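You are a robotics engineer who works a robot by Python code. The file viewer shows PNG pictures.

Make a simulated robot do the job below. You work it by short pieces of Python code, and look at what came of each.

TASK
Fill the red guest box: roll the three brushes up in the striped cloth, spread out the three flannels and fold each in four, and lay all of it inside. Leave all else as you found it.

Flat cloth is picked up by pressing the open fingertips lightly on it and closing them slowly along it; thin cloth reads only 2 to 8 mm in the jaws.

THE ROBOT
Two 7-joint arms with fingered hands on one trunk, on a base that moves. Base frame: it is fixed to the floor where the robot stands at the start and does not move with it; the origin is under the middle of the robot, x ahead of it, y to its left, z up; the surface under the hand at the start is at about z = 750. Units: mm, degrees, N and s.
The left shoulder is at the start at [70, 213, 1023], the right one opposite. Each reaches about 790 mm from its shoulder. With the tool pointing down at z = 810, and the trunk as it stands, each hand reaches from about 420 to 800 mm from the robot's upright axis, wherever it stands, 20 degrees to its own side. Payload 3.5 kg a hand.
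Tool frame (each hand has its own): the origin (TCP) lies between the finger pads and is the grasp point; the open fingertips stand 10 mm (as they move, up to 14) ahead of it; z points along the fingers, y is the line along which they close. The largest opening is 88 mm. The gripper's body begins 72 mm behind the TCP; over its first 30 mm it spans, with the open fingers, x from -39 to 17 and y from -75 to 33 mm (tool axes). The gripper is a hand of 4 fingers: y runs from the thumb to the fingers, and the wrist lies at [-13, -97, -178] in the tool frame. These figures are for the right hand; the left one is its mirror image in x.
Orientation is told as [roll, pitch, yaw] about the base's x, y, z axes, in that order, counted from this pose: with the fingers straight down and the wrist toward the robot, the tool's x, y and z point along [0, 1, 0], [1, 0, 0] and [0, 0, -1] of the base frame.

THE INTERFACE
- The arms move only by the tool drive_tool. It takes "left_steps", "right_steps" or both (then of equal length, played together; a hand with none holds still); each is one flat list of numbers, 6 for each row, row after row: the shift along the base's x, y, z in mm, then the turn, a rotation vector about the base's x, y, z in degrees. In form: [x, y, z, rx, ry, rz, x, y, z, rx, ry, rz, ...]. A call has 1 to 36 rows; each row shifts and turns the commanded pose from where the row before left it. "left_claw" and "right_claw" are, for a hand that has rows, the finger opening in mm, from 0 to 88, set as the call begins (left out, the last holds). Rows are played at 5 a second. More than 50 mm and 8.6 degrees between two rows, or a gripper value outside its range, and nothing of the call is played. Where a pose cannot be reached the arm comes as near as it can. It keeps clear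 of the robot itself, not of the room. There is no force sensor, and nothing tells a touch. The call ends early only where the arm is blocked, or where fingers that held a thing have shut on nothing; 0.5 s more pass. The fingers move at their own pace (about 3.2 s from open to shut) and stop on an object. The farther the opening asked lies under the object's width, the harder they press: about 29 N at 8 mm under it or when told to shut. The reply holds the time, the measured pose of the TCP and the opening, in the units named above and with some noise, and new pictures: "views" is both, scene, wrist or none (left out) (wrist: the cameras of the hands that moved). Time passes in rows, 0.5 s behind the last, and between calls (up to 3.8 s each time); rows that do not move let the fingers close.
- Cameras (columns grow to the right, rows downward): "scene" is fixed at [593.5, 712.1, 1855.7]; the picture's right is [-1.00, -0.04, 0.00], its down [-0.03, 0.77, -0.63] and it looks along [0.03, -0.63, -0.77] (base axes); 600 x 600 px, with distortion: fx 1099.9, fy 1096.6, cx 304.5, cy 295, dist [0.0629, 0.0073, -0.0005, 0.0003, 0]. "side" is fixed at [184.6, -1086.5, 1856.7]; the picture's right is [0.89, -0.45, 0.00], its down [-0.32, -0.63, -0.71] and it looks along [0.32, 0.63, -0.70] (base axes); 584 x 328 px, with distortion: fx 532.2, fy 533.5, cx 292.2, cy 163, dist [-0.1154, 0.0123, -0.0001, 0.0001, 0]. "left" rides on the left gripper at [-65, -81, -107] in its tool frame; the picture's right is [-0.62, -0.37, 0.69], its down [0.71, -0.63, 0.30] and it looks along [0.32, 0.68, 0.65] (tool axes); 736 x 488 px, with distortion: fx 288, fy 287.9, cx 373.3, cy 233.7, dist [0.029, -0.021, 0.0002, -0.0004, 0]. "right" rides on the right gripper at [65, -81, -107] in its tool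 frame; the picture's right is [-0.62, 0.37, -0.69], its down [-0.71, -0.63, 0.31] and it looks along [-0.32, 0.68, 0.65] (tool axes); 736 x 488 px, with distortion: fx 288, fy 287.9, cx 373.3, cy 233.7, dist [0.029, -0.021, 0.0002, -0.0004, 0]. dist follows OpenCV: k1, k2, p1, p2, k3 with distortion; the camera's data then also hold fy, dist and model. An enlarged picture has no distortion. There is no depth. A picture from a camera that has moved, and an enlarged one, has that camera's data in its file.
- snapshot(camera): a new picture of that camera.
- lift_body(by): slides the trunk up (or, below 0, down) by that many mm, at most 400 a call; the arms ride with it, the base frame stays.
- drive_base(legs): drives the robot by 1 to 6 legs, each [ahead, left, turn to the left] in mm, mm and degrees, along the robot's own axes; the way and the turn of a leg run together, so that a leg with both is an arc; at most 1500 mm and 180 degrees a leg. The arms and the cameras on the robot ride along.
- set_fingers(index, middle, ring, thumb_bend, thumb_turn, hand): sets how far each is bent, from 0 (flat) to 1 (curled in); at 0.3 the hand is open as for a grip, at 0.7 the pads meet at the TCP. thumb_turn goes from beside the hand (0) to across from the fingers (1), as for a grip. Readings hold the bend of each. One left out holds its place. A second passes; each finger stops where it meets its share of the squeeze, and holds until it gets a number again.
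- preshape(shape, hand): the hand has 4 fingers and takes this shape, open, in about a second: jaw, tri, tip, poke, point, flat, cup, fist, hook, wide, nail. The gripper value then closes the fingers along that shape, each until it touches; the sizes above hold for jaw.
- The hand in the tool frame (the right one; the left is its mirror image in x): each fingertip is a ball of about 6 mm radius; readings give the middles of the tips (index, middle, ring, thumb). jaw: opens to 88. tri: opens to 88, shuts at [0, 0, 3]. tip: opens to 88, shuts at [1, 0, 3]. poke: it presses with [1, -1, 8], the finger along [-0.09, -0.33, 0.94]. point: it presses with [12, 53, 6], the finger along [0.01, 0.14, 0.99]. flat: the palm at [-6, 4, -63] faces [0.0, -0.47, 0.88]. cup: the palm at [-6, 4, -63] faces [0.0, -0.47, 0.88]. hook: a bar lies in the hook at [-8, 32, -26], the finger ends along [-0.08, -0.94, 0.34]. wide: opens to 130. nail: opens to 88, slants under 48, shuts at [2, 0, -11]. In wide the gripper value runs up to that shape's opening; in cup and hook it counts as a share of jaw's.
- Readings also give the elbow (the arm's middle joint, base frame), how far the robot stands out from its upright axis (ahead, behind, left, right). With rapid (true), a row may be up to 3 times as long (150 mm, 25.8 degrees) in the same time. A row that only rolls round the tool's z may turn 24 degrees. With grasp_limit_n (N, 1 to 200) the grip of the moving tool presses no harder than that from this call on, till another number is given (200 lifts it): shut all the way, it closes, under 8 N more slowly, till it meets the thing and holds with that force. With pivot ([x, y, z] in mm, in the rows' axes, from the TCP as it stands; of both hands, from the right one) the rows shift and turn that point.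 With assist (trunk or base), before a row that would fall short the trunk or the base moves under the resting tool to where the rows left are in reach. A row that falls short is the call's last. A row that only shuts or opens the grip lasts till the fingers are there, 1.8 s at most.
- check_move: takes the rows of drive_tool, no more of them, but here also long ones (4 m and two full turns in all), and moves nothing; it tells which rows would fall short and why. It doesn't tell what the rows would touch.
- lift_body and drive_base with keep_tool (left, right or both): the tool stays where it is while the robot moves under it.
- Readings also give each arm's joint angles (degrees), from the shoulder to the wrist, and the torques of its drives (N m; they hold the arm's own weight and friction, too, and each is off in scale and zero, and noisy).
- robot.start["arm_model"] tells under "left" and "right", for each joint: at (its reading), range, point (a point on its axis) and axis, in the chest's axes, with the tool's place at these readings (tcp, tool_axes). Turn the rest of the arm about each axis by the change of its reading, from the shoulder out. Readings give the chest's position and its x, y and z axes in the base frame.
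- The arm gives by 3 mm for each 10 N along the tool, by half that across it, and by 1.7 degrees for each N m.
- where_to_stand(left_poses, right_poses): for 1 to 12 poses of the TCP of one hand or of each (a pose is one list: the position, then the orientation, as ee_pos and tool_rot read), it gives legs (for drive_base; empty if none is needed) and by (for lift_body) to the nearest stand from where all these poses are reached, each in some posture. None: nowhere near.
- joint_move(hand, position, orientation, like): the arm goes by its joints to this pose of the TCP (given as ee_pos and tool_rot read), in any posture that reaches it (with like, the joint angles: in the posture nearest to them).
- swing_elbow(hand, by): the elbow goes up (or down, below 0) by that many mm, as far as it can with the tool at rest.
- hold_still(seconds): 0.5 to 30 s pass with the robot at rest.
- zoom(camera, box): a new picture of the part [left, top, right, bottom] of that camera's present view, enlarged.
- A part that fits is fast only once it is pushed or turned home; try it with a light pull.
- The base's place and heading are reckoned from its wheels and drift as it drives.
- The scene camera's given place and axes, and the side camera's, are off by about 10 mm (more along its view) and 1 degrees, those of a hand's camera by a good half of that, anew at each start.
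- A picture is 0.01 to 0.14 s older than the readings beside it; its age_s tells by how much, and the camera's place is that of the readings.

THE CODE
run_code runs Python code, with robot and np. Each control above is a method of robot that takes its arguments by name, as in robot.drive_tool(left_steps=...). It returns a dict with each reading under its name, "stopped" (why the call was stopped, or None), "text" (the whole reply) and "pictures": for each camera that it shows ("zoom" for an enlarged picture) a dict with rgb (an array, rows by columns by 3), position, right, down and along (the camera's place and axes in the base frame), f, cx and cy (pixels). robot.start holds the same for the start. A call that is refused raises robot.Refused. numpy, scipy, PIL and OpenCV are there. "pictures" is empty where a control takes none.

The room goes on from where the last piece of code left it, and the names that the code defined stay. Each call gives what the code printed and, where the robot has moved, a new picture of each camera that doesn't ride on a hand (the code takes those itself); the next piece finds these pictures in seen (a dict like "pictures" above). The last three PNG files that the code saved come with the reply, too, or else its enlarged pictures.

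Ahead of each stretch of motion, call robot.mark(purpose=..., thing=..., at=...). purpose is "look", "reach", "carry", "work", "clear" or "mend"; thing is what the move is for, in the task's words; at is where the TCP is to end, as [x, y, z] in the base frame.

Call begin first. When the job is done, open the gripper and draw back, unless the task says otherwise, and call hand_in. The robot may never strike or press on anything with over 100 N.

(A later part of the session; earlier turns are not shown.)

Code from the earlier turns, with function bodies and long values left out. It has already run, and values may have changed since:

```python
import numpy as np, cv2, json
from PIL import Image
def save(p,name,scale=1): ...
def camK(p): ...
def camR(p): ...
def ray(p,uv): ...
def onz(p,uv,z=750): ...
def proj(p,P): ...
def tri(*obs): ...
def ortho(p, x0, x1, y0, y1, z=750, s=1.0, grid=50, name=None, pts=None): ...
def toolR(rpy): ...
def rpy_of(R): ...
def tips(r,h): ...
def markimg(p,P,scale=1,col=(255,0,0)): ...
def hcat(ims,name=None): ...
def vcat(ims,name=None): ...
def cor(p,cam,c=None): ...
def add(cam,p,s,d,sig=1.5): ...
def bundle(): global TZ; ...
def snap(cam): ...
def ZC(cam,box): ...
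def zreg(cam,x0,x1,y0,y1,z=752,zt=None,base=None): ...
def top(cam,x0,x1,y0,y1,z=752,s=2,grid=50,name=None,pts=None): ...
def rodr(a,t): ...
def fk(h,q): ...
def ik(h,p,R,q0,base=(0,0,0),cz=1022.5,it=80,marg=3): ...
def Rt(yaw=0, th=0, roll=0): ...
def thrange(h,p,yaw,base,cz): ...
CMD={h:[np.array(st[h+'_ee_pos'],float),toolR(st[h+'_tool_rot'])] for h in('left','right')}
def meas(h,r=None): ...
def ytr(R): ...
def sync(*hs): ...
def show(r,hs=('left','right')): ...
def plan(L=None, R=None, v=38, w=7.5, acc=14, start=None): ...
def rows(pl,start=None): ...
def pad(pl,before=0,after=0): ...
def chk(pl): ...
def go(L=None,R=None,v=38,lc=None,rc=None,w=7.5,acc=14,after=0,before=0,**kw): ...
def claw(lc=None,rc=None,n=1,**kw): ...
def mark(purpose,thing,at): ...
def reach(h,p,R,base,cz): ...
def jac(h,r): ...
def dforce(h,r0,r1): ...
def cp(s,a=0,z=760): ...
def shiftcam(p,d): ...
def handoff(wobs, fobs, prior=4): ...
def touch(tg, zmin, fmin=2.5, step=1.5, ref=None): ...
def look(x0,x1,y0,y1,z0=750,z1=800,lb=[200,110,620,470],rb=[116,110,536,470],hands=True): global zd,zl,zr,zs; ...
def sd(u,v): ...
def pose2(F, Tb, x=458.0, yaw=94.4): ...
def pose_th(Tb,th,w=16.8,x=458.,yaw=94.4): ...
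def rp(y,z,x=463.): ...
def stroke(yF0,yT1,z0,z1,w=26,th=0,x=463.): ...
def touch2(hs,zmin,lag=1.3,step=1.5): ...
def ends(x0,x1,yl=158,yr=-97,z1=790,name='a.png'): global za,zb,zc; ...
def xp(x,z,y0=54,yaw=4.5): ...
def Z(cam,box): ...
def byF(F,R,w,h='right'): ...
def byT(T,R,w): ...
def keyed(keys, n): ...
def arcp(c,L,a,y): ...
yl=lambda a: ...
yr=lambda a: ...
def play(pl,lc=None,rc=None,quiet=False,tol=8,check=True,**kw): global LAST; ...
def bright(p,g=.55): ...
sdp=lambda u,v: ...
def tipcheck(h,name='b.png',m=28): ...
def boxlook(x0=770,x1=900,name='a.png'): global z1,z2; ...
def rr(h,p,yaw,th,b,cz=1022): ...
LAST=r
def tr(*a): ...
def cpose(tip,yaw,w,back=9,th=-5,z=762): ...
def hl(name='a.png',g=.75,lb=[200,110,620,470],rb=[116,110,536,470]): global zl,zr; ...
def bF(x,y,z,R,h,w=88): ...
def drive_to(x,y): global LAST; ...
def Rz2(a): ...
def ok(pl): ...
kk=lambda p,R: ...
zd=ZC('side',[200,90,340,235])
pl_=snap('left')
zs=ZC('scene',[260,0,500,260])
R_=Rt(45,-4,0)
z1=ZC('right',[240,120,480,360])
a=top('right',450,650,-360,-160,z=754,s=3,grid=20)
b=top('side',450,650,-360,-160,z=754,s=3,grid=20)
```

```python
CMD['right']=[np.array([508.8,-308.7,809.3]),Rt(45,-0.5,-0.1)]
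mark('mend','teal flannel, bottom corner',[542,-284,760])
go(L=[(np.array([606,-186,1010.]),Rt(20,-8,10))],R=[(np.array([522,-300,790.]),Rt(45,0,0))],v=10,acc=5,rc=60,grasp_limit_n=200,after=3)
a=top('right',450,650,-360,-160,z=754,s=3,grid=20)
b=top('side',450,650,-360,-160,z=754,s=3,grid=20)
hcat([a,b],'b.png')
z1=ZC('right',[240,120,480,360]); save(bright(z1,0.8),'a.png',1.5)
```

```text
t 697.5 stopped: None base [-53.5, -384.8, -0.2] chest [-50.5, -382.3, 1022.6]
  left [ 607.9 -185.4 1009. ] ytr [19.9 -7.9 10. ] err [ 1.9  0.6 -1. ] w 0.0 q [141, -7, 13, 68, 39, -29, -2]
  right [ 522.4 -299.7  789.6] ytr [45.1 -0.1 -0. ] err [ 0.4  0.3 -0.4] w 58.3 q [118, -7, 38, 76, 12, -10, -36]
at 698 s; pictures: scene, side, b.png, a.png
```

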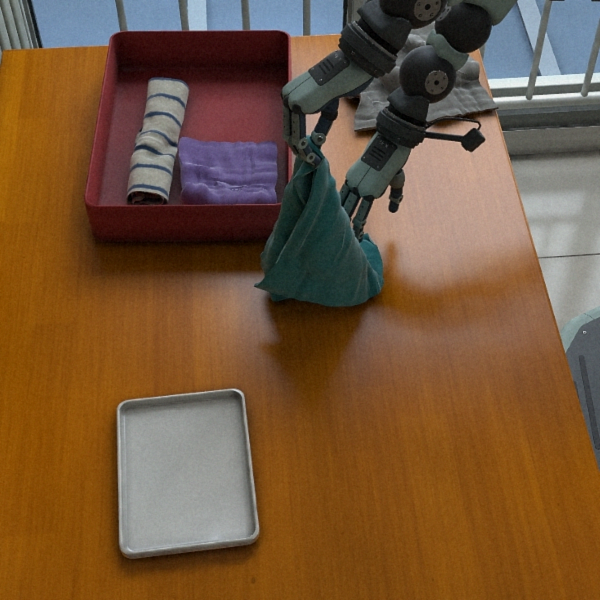

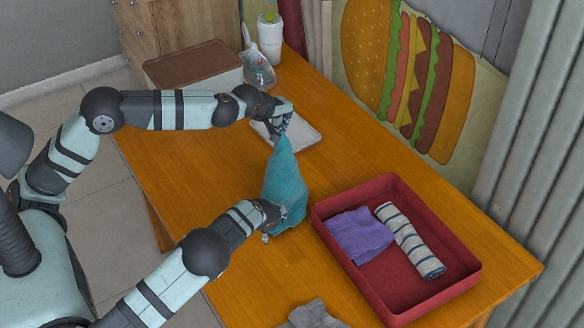

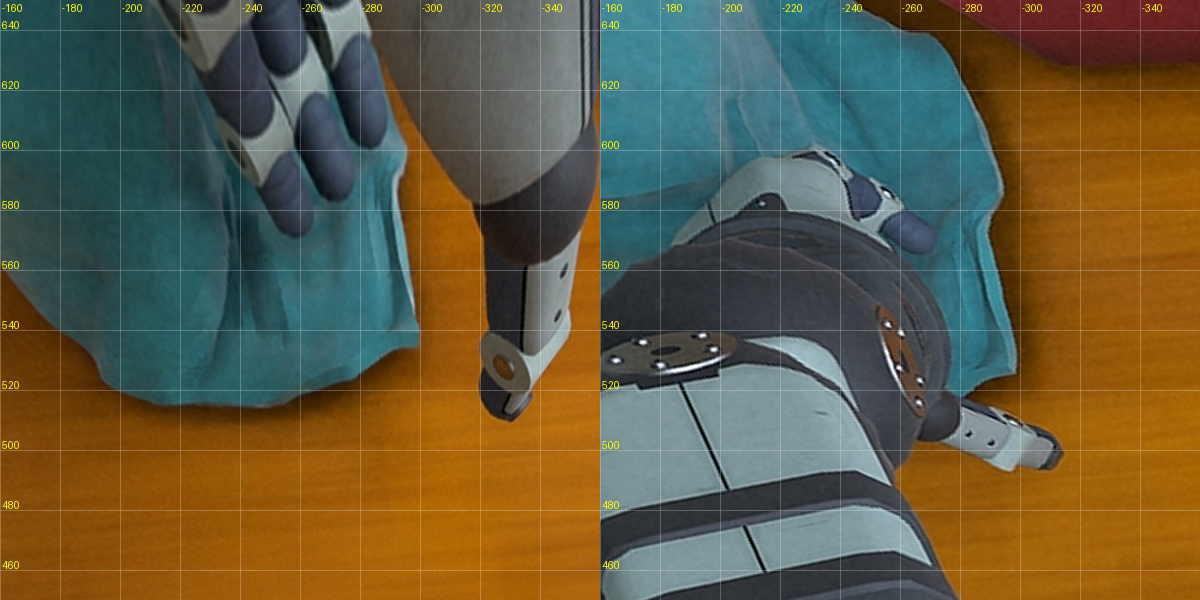

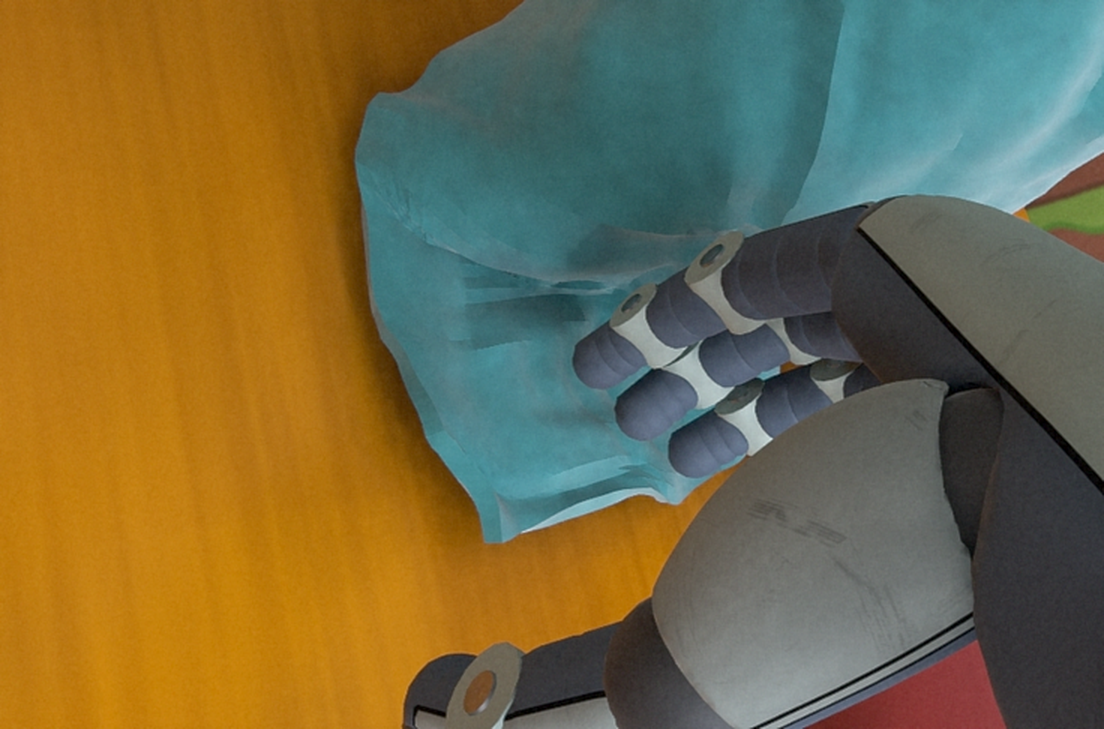

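```python
mark('mend','teal flannel, bottom corner',[562,-273,760])
R_=Rt(18,-1.2,0)
go(R=[(np.array([552,-281,782.]),Rt(24,-1,0)),(np.array([562,-273,765.]),R_)],v=14,acc=6,w=6,rc=54)
r=touch2(['right'],758.5,lag=1.6)
print(tips(LAST,'right'), CMD['right'][0])
claw(rc=0,n=12,grasp_limit_n=12)
print(LAST['right_fingertips'],LAST['right_bend'])
pr_=snap('right'); z1=ZC('right',[280,180,480,400]); save(bright(z1,0.8),'a.png',1.5)
```

```text
t 700.3 stopped: None base [-53.5, -384.9, -0.2] chest [-50.7, -382.0, 1022.6]
  right [ 562.  -272.5  765.3] ytr [18.  -1.1  0. ] err [0.  0.5 0.3] w 53.4 q [109, -20, 38, 57, 31, -8, -14]
{'right': (765.0, 0.3)}
{'right': (763.5, 0.4)}
{'right': (762.0, 1.6)}
[[ 592.6401757  -257.70938986  761.93585921]
 [ 597.28805705 -271.02481903  761.64167372]
 [ 601.11442525 -284.92261266  764.52962082]
 [ 531.29086507 -283.42603147  760.96301349]] [ 562. -273.  762.]
t 706.4 stopped: None base [-53.5, -384.8, -0.2] chest [-51.4, -382.1, 1022.6]
  right [ 562.8 -272.2  765.3] ytr [18.  -1.3  0. ] err [0.8 0.8 3.3] w 0.0 q [109, -20, 38, 56, 31, -8, -14]
[[7.1, 0.1, 3.0], [-10.2, 1.6, 3.3], [-23.3, -2.1, 0.3], [1.9, -16.3, 4.0]] [0.71, 0.71, 0.72, 0.64, 1.0]
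at 706 s; pictures: scene, side, a.png
```

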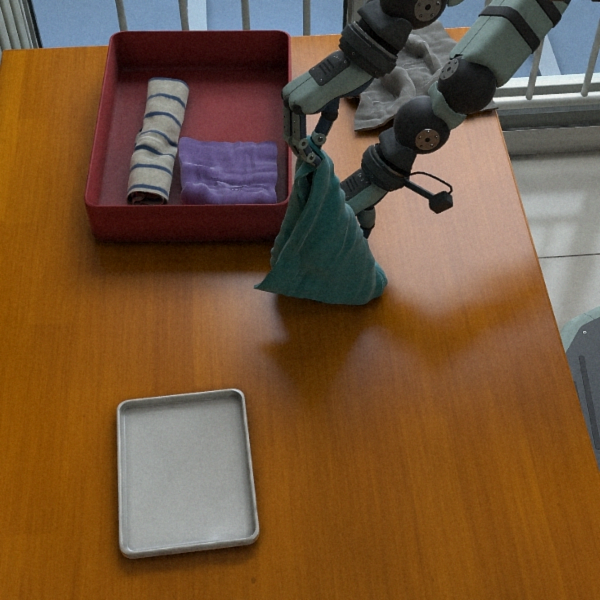

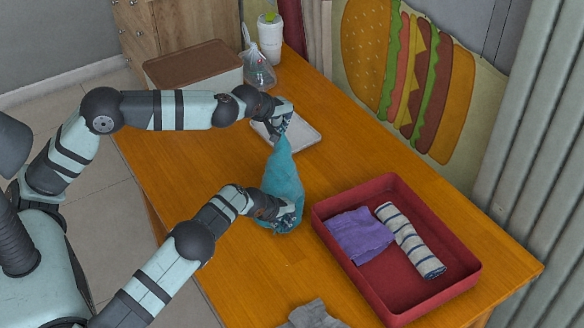

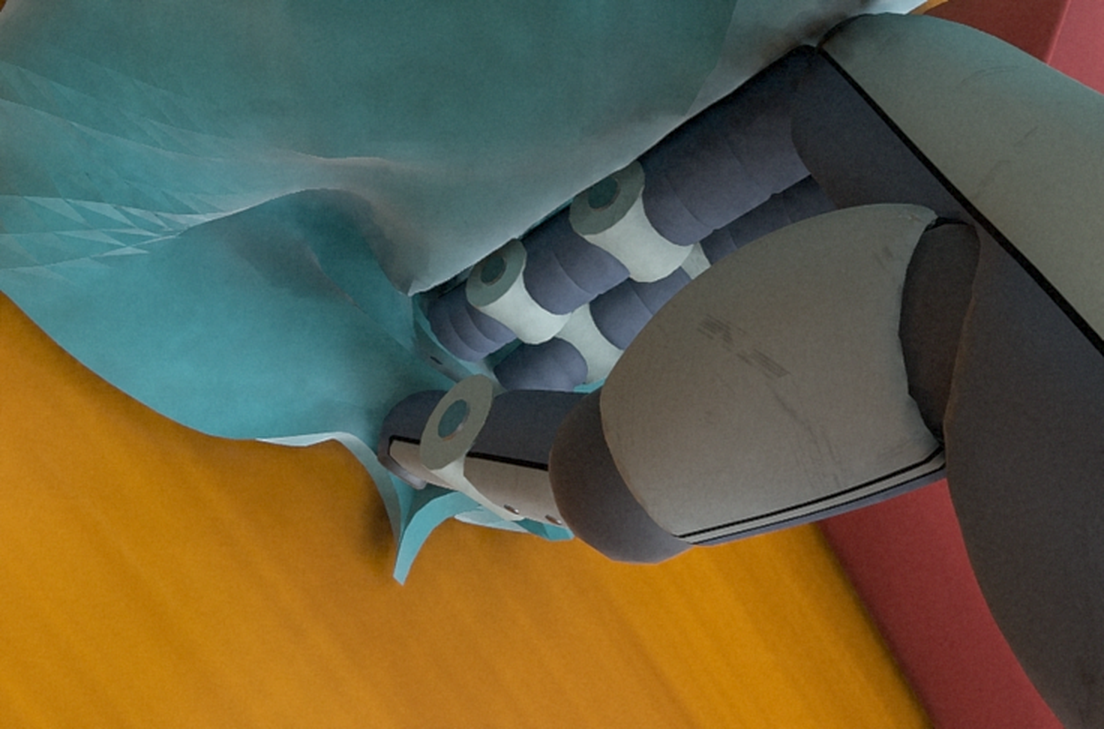

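```python
def safe_go(**k):
    try:
        return go(**k)
    except RuntimeError as e:
        print('ERR',e); return None
def sync(h):
    r=robot.check_move if False else None
    p=np.array(LAST[h+'_ee_pos'],float); ro,pi,ya=LAST[h+'_tool_rot']
    CMD[h]=[p,Rt(ya,pi,ro)]
    print('synced',h,p,ro,pi,ya)
mark('work','teal flannel, open it along its diagonal',[400,-390,1000])
r=safe_go(R=[(np.array([558,-277,785.]),Rt(20,-1,0)),(np.array([535,-298,825.]),Rt(26,0,0))],v=12,acc=5,grasp_limit_n=14)
print(LAST['time'],LAST['right_fingertips'],LAST['right_bend'],LAST['stopped'])
pr_=snap('right'); z1=ZC('right',[240,160,480,400]); save(bright(z1,0.8),'a.png',1.5)
zs=ZC('side',[240,150,340,260]); save(bright(zs,0.7),'b.png',1.5)
```

```text
t 708.6 stopped: None base [-53.5, -384.8, -0.2] chest [-50.7, -382.1, 1022.8]
  right [ 534.9 -297.9  824.4] ytr [25.8  0.2 -0.2] err [-0.1  0.1 -0.6] w 0.0 q [122, -11, 42, 74, 27, -9, -18]
708.6 [[4.3, 1.0, 3.1], [-8.6, 1.8, 3.3], [-23.3, -2.1, 0.3], [1.6, -15.0, 4.4]] [0.7, 0.71, 0.72, 0.66, 1.0] None
at 710 s; pictures: scene, side, a.png, b.png
```

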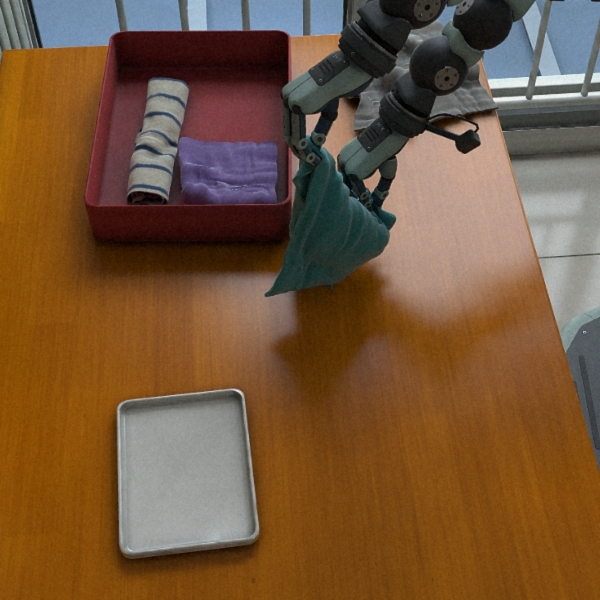

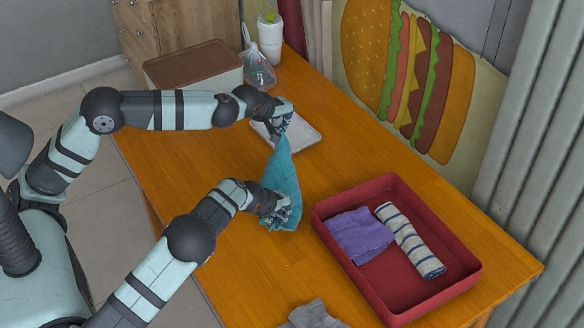

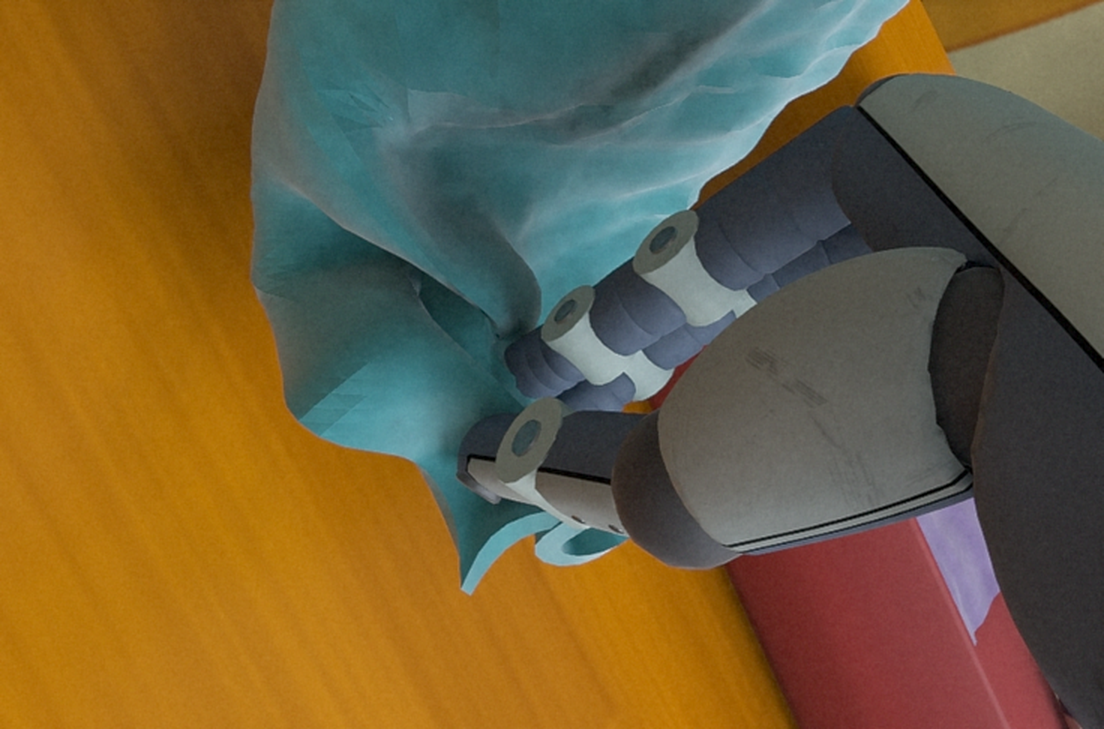

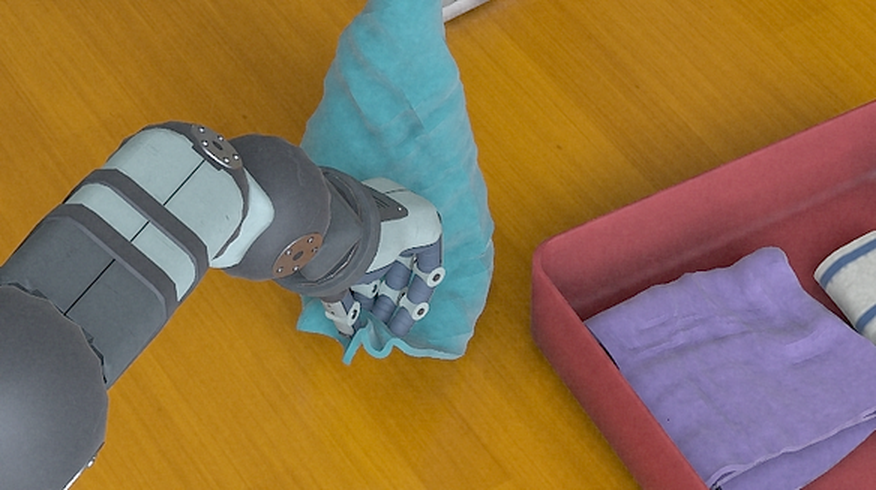

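```python
mark('work','teal flannel, open it along its diagonal',[384,-398,1000])
r=safe_go(L=[(np.array([590,-192,1005.]),Rt(-40,0,10))],R=[(np.array([440,-365,920.]),Rt(38,0,0)),(np.array([384,-398,1003.]),Rt(40,0,0))],v=26,acc=9,after=3)
pr_=snap('right'); pl_=snap('left')
hcat([bright(pl_,0.75),bright(pr_,0.75)],'a.png')
zs=ZC('scene',[280,20,540,280]); save(bright(zs,0.6),'b.png',1.5)
zd=ZC('side',[190,110,330,260]); save(bright(zd,0.7),'c.png',1.8)
```

```text
Traceback (most recent call last):
  File "code257", line 2, in <module>
    r=safe_go(L=[(np.array([590,-192,1005.]),Rt(-40,0,10))],R=[(np.array([440,-365,920.]),Rt(38,0,0)),(np.array([384,-398,1003.]),Rt(40,0,0))],v=26,acc=9,after=3)
  File "code256", line 3, in safe_go
    return go(**k)
  File "code10", line 59, in go
    def go(L=None,R=None,v=38,lc=None,rc=None,w=7.5,acc=14,after=0,before=0,**kw): return play(pad(plan(L,R,v,w,acc),before,after),lc,rc,**kw)
                                                                                                   ~~~~^^^^^^^^^^^^^
  File "code10", line 22, in plan
    seg=np.max([np.maximum(np.linalg.norm(np.diff(Pp[h],axis=0),axis=1),np.linalg.norm(np.diff(Rv[h][0],axis=0),axis=1)*3) for h in W],axis=0)
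ValueError: setting an array element with a sequence. The requested array has an inhomogeneous shape after 1 dimensions. The detected shape was (2,) + inhomogeneous part.
at 710 s; pictures: none, as the robot has not moved
```

```python
r=safe_go(L=[(np.array([597,-189,1007.]),Rt(-12,-4,10)),(np.array([590,-192,1005.]),Rt(-40,0,10))],R=[(np.array([440,-365,920.]),Rt(38,0,0)),(np.array([384,-398,1003.]),Rt(40,0,0))],v=26,acc=9,after=3)
pr_=snap('right'); pl_=snap('left')
hcat([bright(pl_,0.75),bright(pr_,0.75)],'a.png')
zs=ZC('scene',[280,20,540,280]); save(bright(zs,0.6),'b.png',1.5)
zd=ZC('side',[190,110,330,260]); save(bright(zd,0.7),'c.png',1.8)
```

```text
t 713.1 stopped: None base [-53.5, -384.8, -0.2] chest [-51.5, -382.3, 1022.9]
  left [ 591.5 -192.4 1004.1] ytr [-40.3  -0.1   9.9] err [ 1.5 -0.4 -0.9] w 0.0 q [143, 13, 13, 71, 0, -39, -46]
  right [ 384.3 -397.8 1002.8] ytr [39.7  0.2  0. ] err [ 0.3  0.2 -0.2] w 0.0 q [159, 19, 49, 115, 27, -21, -24]
at 714 s; pictures: scene, side, a.png, b.png, c.png
```

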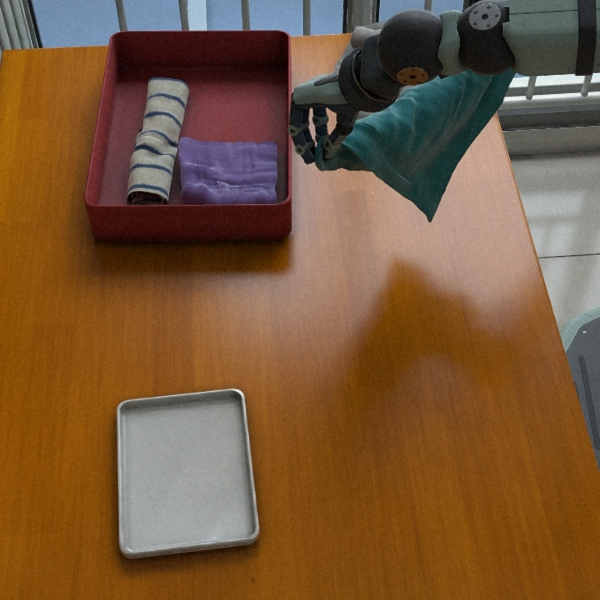

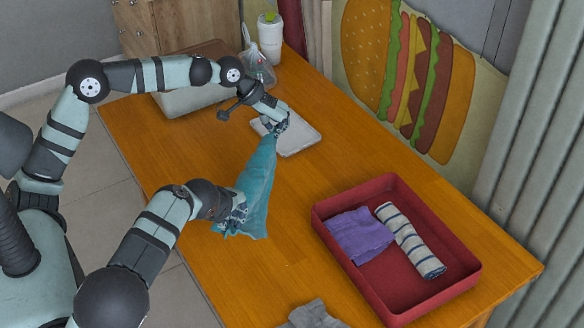

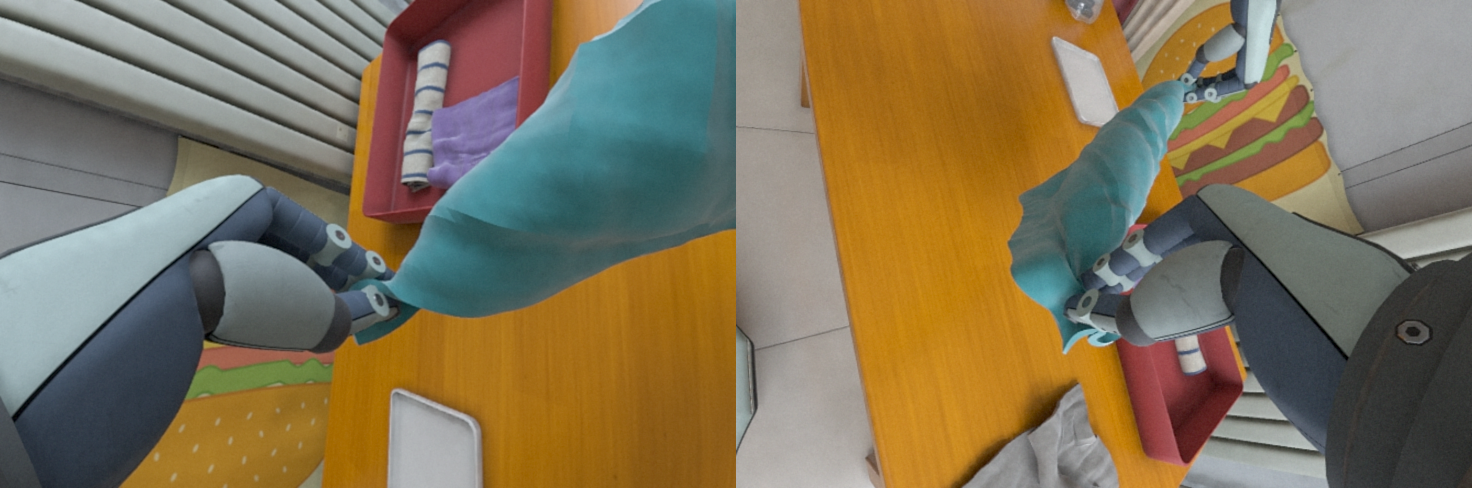

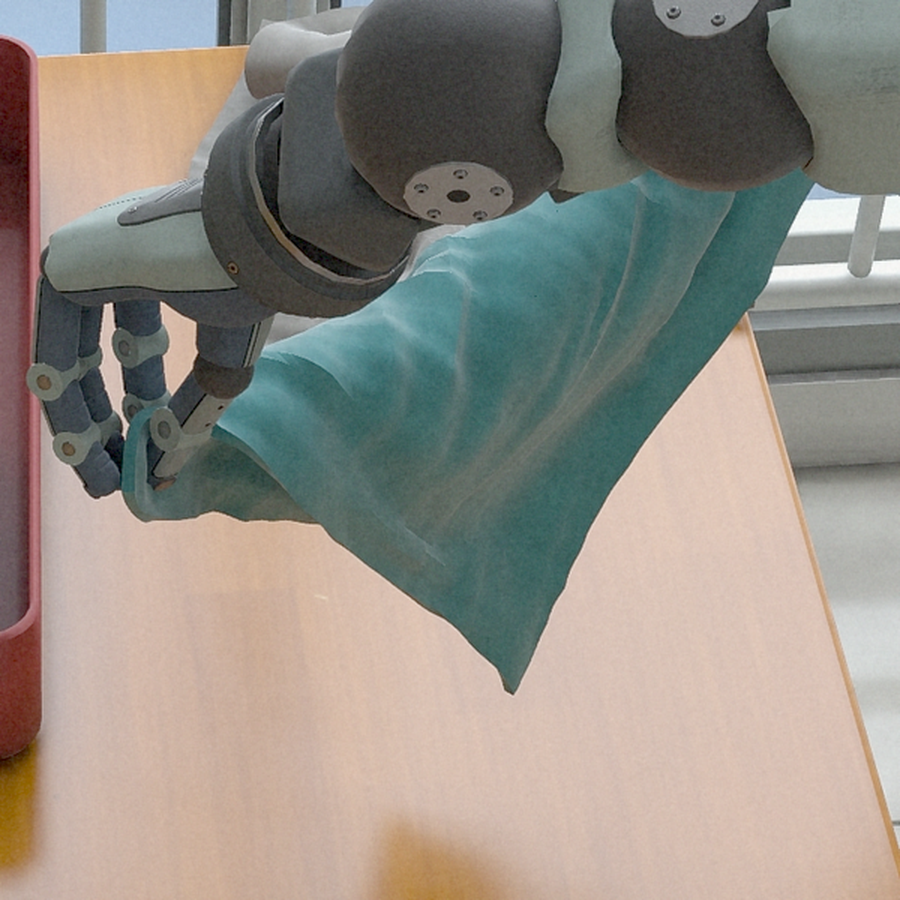

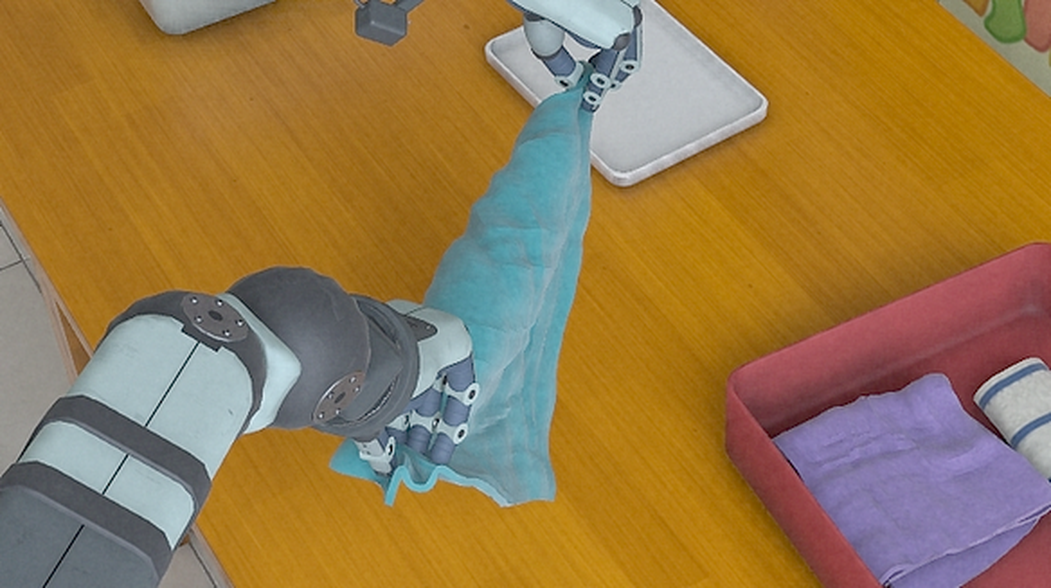

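```python
zd=ZC('side',[225,195,285,250]); save(bright(zd,0.7),'a.png',2)
z1=ZC('left',[520,0,736,150]); save(bright(z1,0.7),'b.png',1.5)
z2=ZC('right',[250,130,450,370]); save(bright(z2,0.7),'c.png',1.5)
ps=snap('scene'); psd=snap('side')
print(tr((psd,(268,238)),(pl_,(581,42))))
print(tr((ps,(430,221)),(pr_,(1022-736,193))))
```

```text
(array([ 515.3, -374. ,  875.1]), [39.4, 39.4])
(array([ 455.7, -260. ,  832.3]), [5.8, 5.8])
at 714 s; pictures: a.png, b.png, c.png
```

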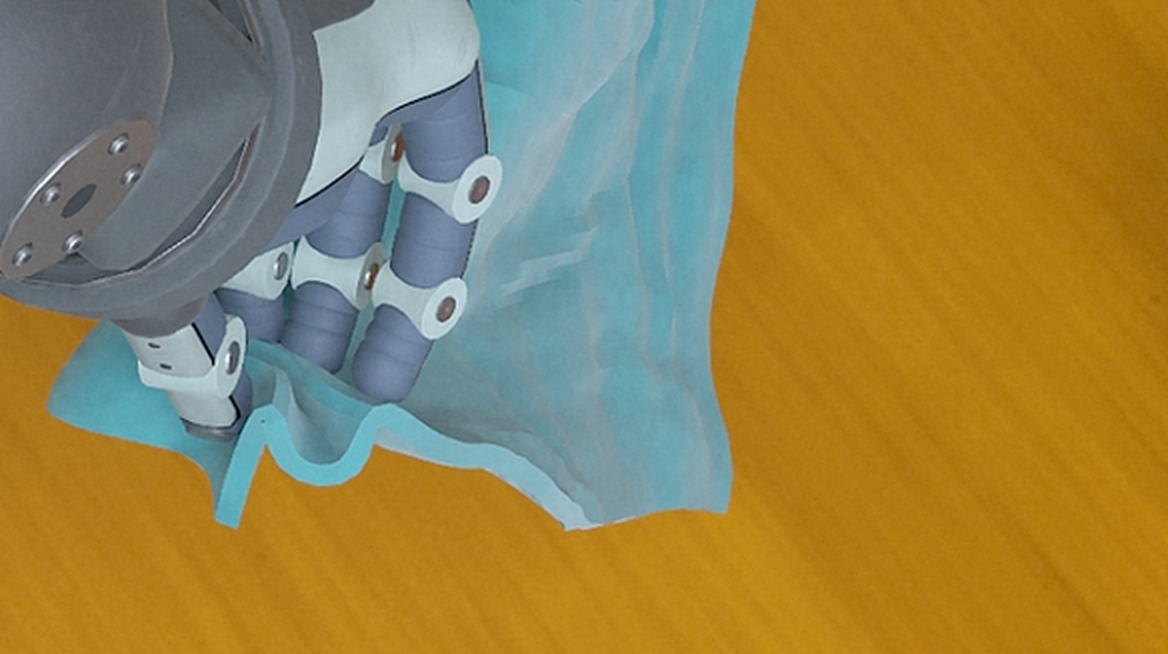

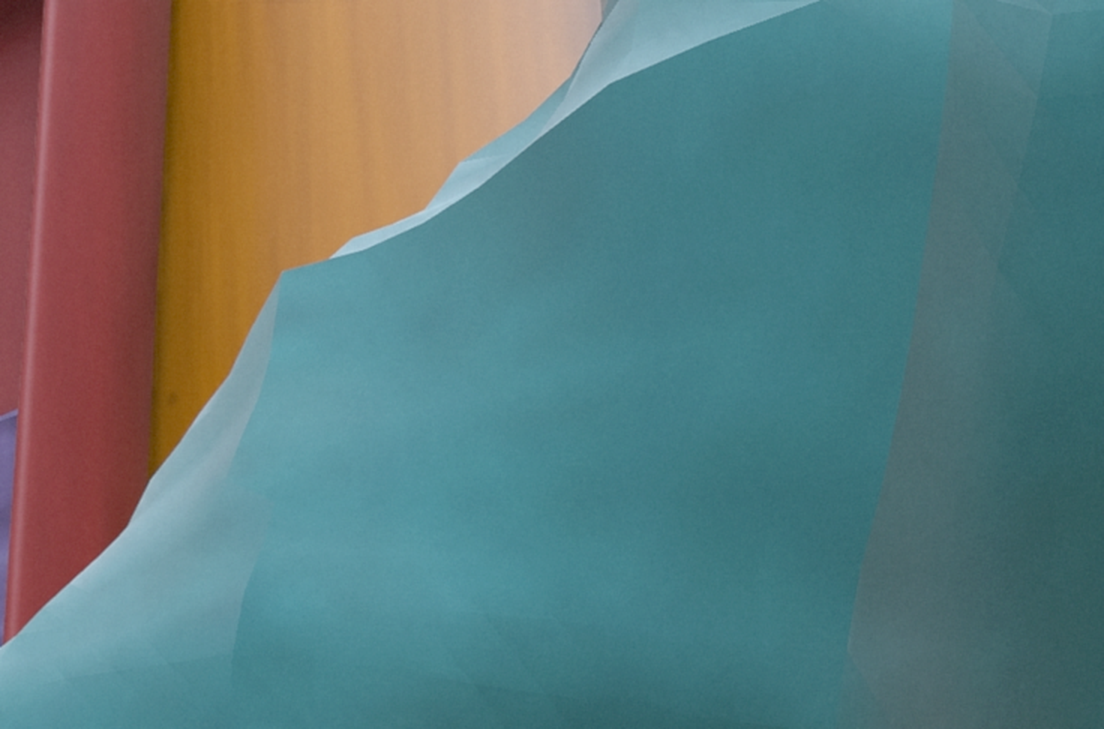

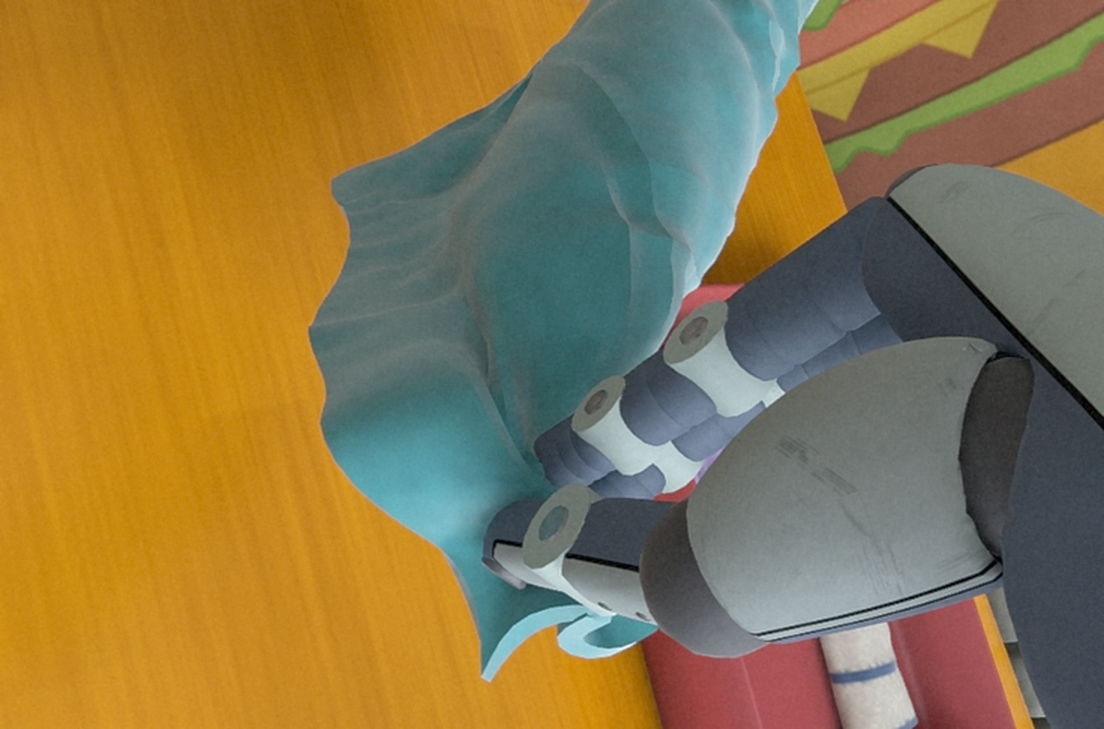

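```python
for uv in [(728/2,510/2),(570/2,525/2)]:
    print(uv,[ (np.round(onz(zd,uv,z))).tolist() for z in (820,850,880,910,940)])
for P in [(490,-330,835),(475,-315,835),(456,-260,832),(430,-390,920)]:
    print(P,np.round(np.array(proj(zd,np.array(P,float)))*2),np.round(proj(ps,np.array(P,float))),np.round(proj(pl_,np.array(P,float))))
```

```text
(364.0, 255.0) [[488.0, -344.0, 820.0], [480.0, -365.0, 850.0], [471.0, -387.0, 880.0], [462.0, -408.0, 910.0], [453.0, -430.0, 940.0]]
(285.0, 262.5) [[458.0, -332.0, 820.0], [450.0, -354.0, 850.0], [442.0, -376.0, 880.0], [434.0, -398.0, 910.0], [426.0, -419.0, 940.0]]
(490, -330, 835) [704. 416.] [398. 178.] [723. 103.]
(475, -315, 835) [608. 391.] [409. 186.] [758. 120.]
(456, -260, 832) [420. 251.] [426. 219.] [806. 213.]
(430, -390, 920) [530. 472.] [447.  98.] [-10000. -10000.]
at 714 s; pictures: none, as the robot has not moved
```

```python
zs=ZC('scene',[330,200,530,400])
P=[(456,-260,1498-832),(480,-365,1498-850),(488,-344,1498-820),(462,-408,1498-910),(450,-437,1498-950)]
for p in P: print(p,np.round(np.array(proj(zs,np.array(p,float)))*1.5))
im=zs['rgb'].astype(float); g=im.mean(2)
import cv2
g=cv2.GaussianBlur(g,(0,0),3); lo,hi=np.percentile(g,1),np.percentile(g,99)
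Image.fromarray(np.clip((g-lo)/(hi-lo)*255,0,255).astype(np.uint8)).resize((900,900)).save('a.png')
```

```text
(456, -260, 666) [387. 454.]
(480, -365, 648) [295. 238.]
(488, -344, 678) [277. 224.]
(462, -408, 588) [332. 261.]
(450, -437, 548) [356. 275.]
at 714 s; pictures: a.png
```

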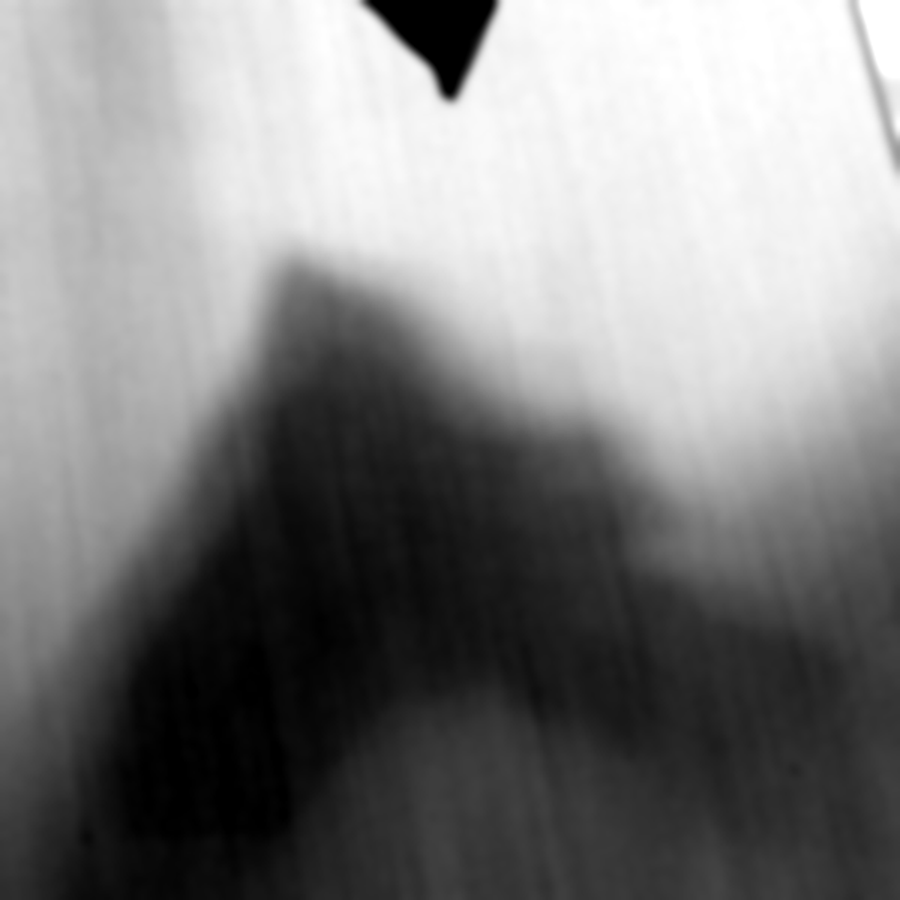

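```python
mark('work','teal flannel, spread it out',[396,-416,765])
u=np.array([0.73,-0.68,0]); L0=np.array([590,-192,0.]); R0=np.array([394,-412,0.])
RL=Rt(-40,0,10); RR=Rt(24,0,0)
prof=[(0,None,None),(5,-12,932),(8,12,906),(11,-16,880),(14,0,858)]
Lk=[(0,CMD['left'][0],CMD['left'][1])]+[(k,L0+u*s+[0,0,z+3],RL) for k,s,z in prof[1:]]
Rk=[(0,CMD['right'][0],CMD['right'][1])]+[(k,R0+u*s+[0,0,z],RR) for k,s,z in prof[1:]]
pl={'left':keyed(Lk,14),'right':keyed(Rk,14)}
print(ok(pl)); play(pl)
zs=ZC('scene',[280,60,540,320]); save(bright(zs,0.6),'b.png',1.5)
zd=ZC('side',[200,150,340,290]); save(bright(zd,0.7),'c.png',1.8)
pr_=snap('right'); pl_=snap('left')
hcat([bright(pl_,0.75),bright(pr_,0.75)],'a.png')
```

```text
(True, 'every row is in reach')
t 717.7 stopped: None base [-53.5, -384.9, -0.2] chest [-50.7, -382.5, 1022.8]
  left [ 591.  -193.   859.1] ytr [-40.3   0.    9.9] err [ 1.  -1.  -1.9] w 0.0 q [131, 14, 11, 80, -4, -19, -49]
  right [ 394.  -412.1  857.2] ytr [23.9  0.3 -0.1] err [ 0.  -0.1 -0.8] w 0.0 q [144, 10, 43, 125, 30, 9, -8]
at 718 s; pictures: scene, side, b.png, c.png, a.png
```

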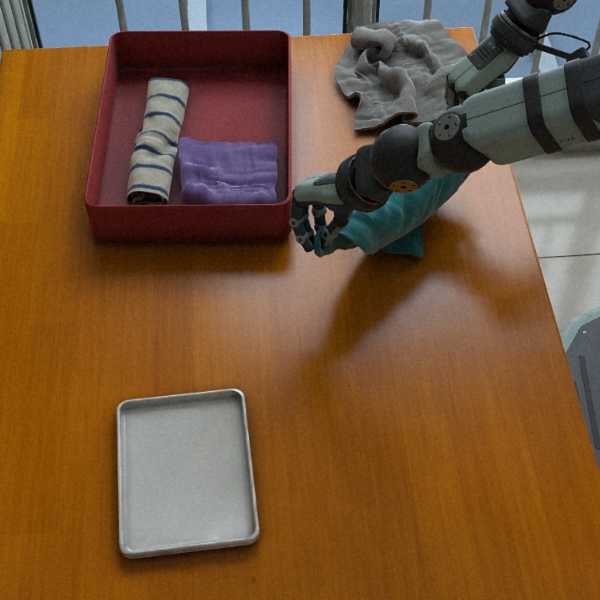

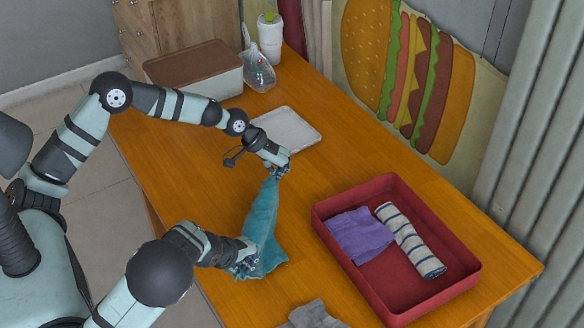

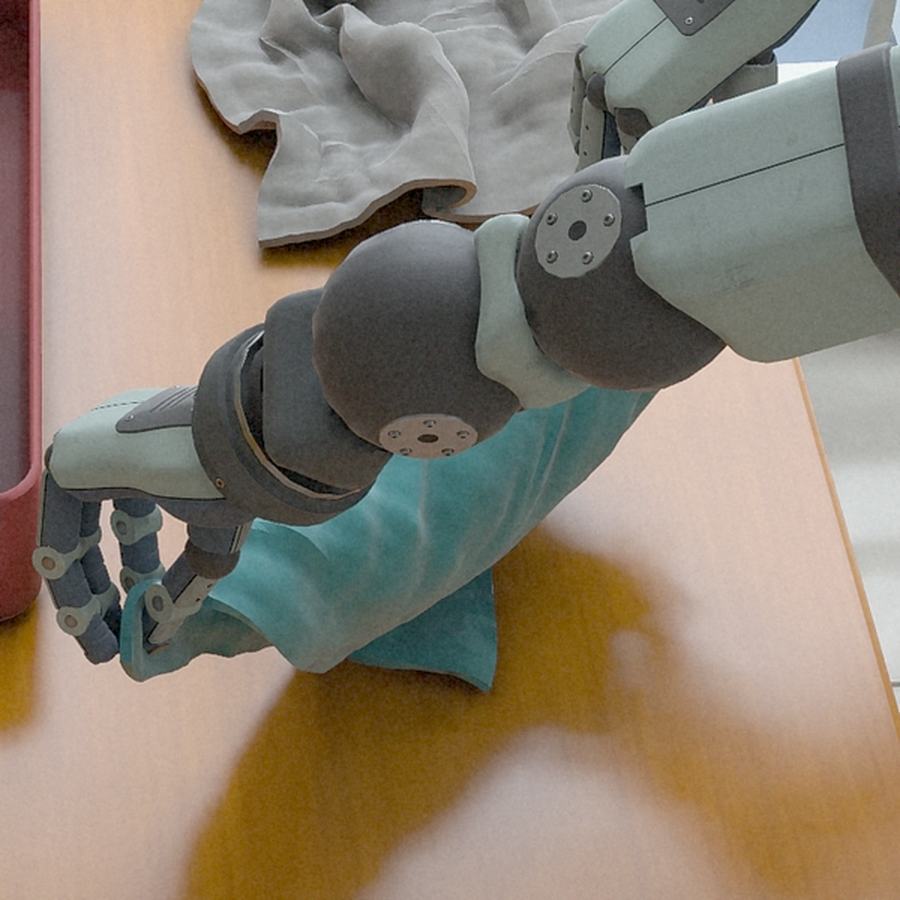

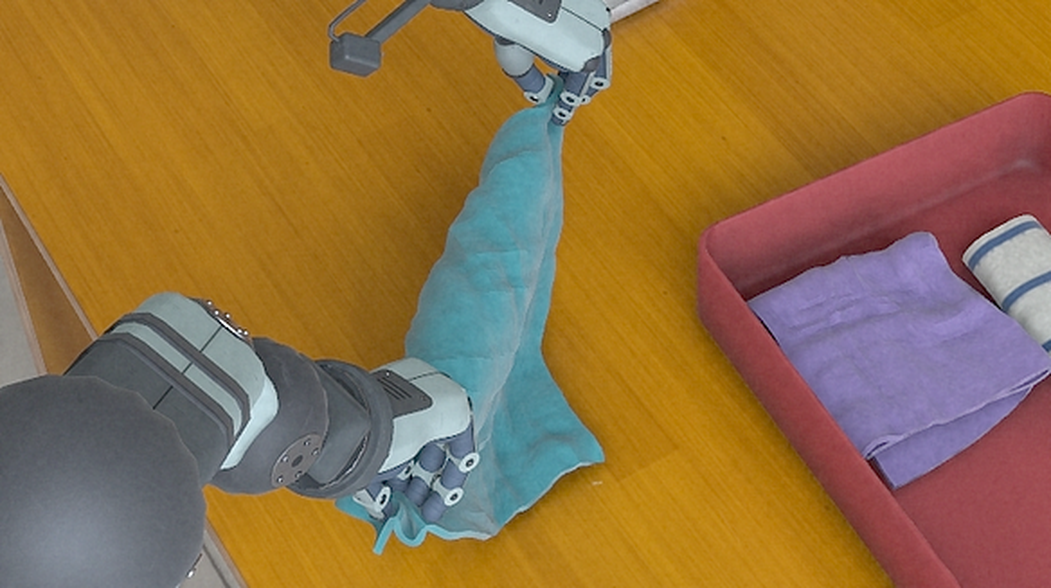

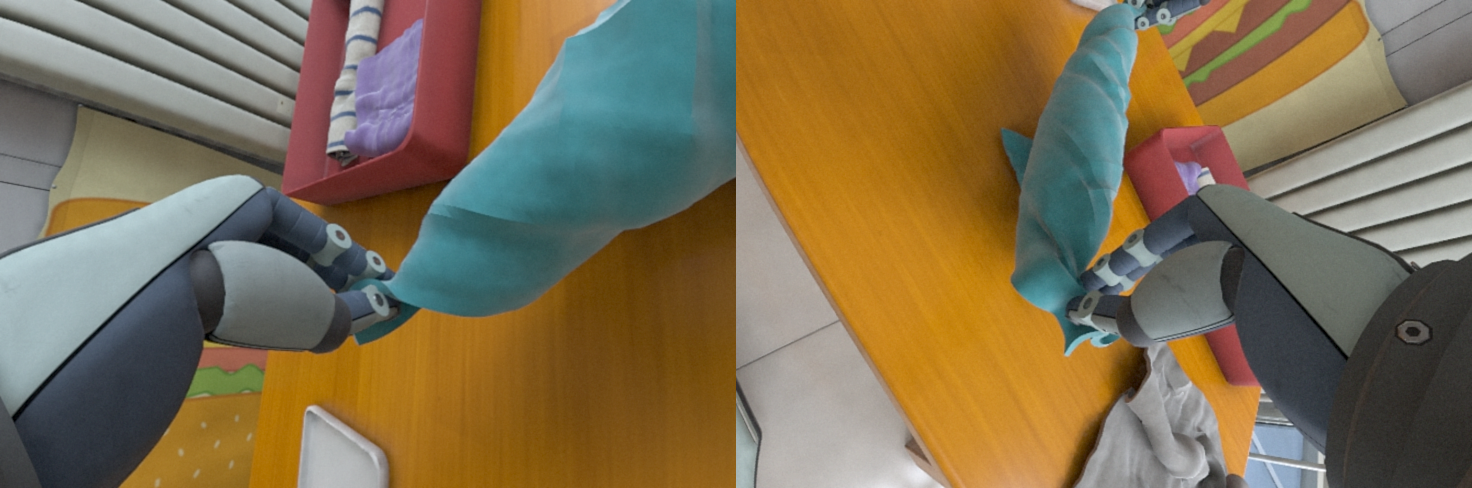

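```python
print(onz(zs,(490/1.5,690/1.5),754), onz(zd,(603/1.8,460/1.8),754))
s=22
go(L=[(L0+u*s+[0,0,806],RL)],R=[(R0+u*s+[0,0,803],RR)],v=12,acc=6,after=1)
zs=ZC('scene',[280,60,540,320]); save(bright(zs,0.6),'b.png',1.5)
zd=ZC('side',[200,150,340,290]); save(bright(zd,0.7),'c.png',1.8)
pr_=snap('right'); pl_=snap('left')
hcat([bright(pl_,0.75),bright(pr_,0.75)],'a.png')
```

```text
[ 455.48857105 -259.14778196  754.        ] [ 525.57425246 -383.60815819  754.        ]
t 719.8 stopped: None base [-53.5, -384.8, -0.2] chest [-50.9, -382.3, 1022.8]
  left [ 607.4 -206.8  804.9] ytr [-40.2   0.    9.9] err [ 1.3  0.2 -1.1] w 0.0 q [122, 11, 12, 74, -5, -16, -49]
  right [ 409.4 -426.6  803.2] ytr [24.   0.3 -0.2] err [-0.7  0.4  0.2] w 0.0 q [135, 10, 38, 122, 26, 17, -13]
at 720 s; pictures: scene, side, b.png, c.png, a.png
```

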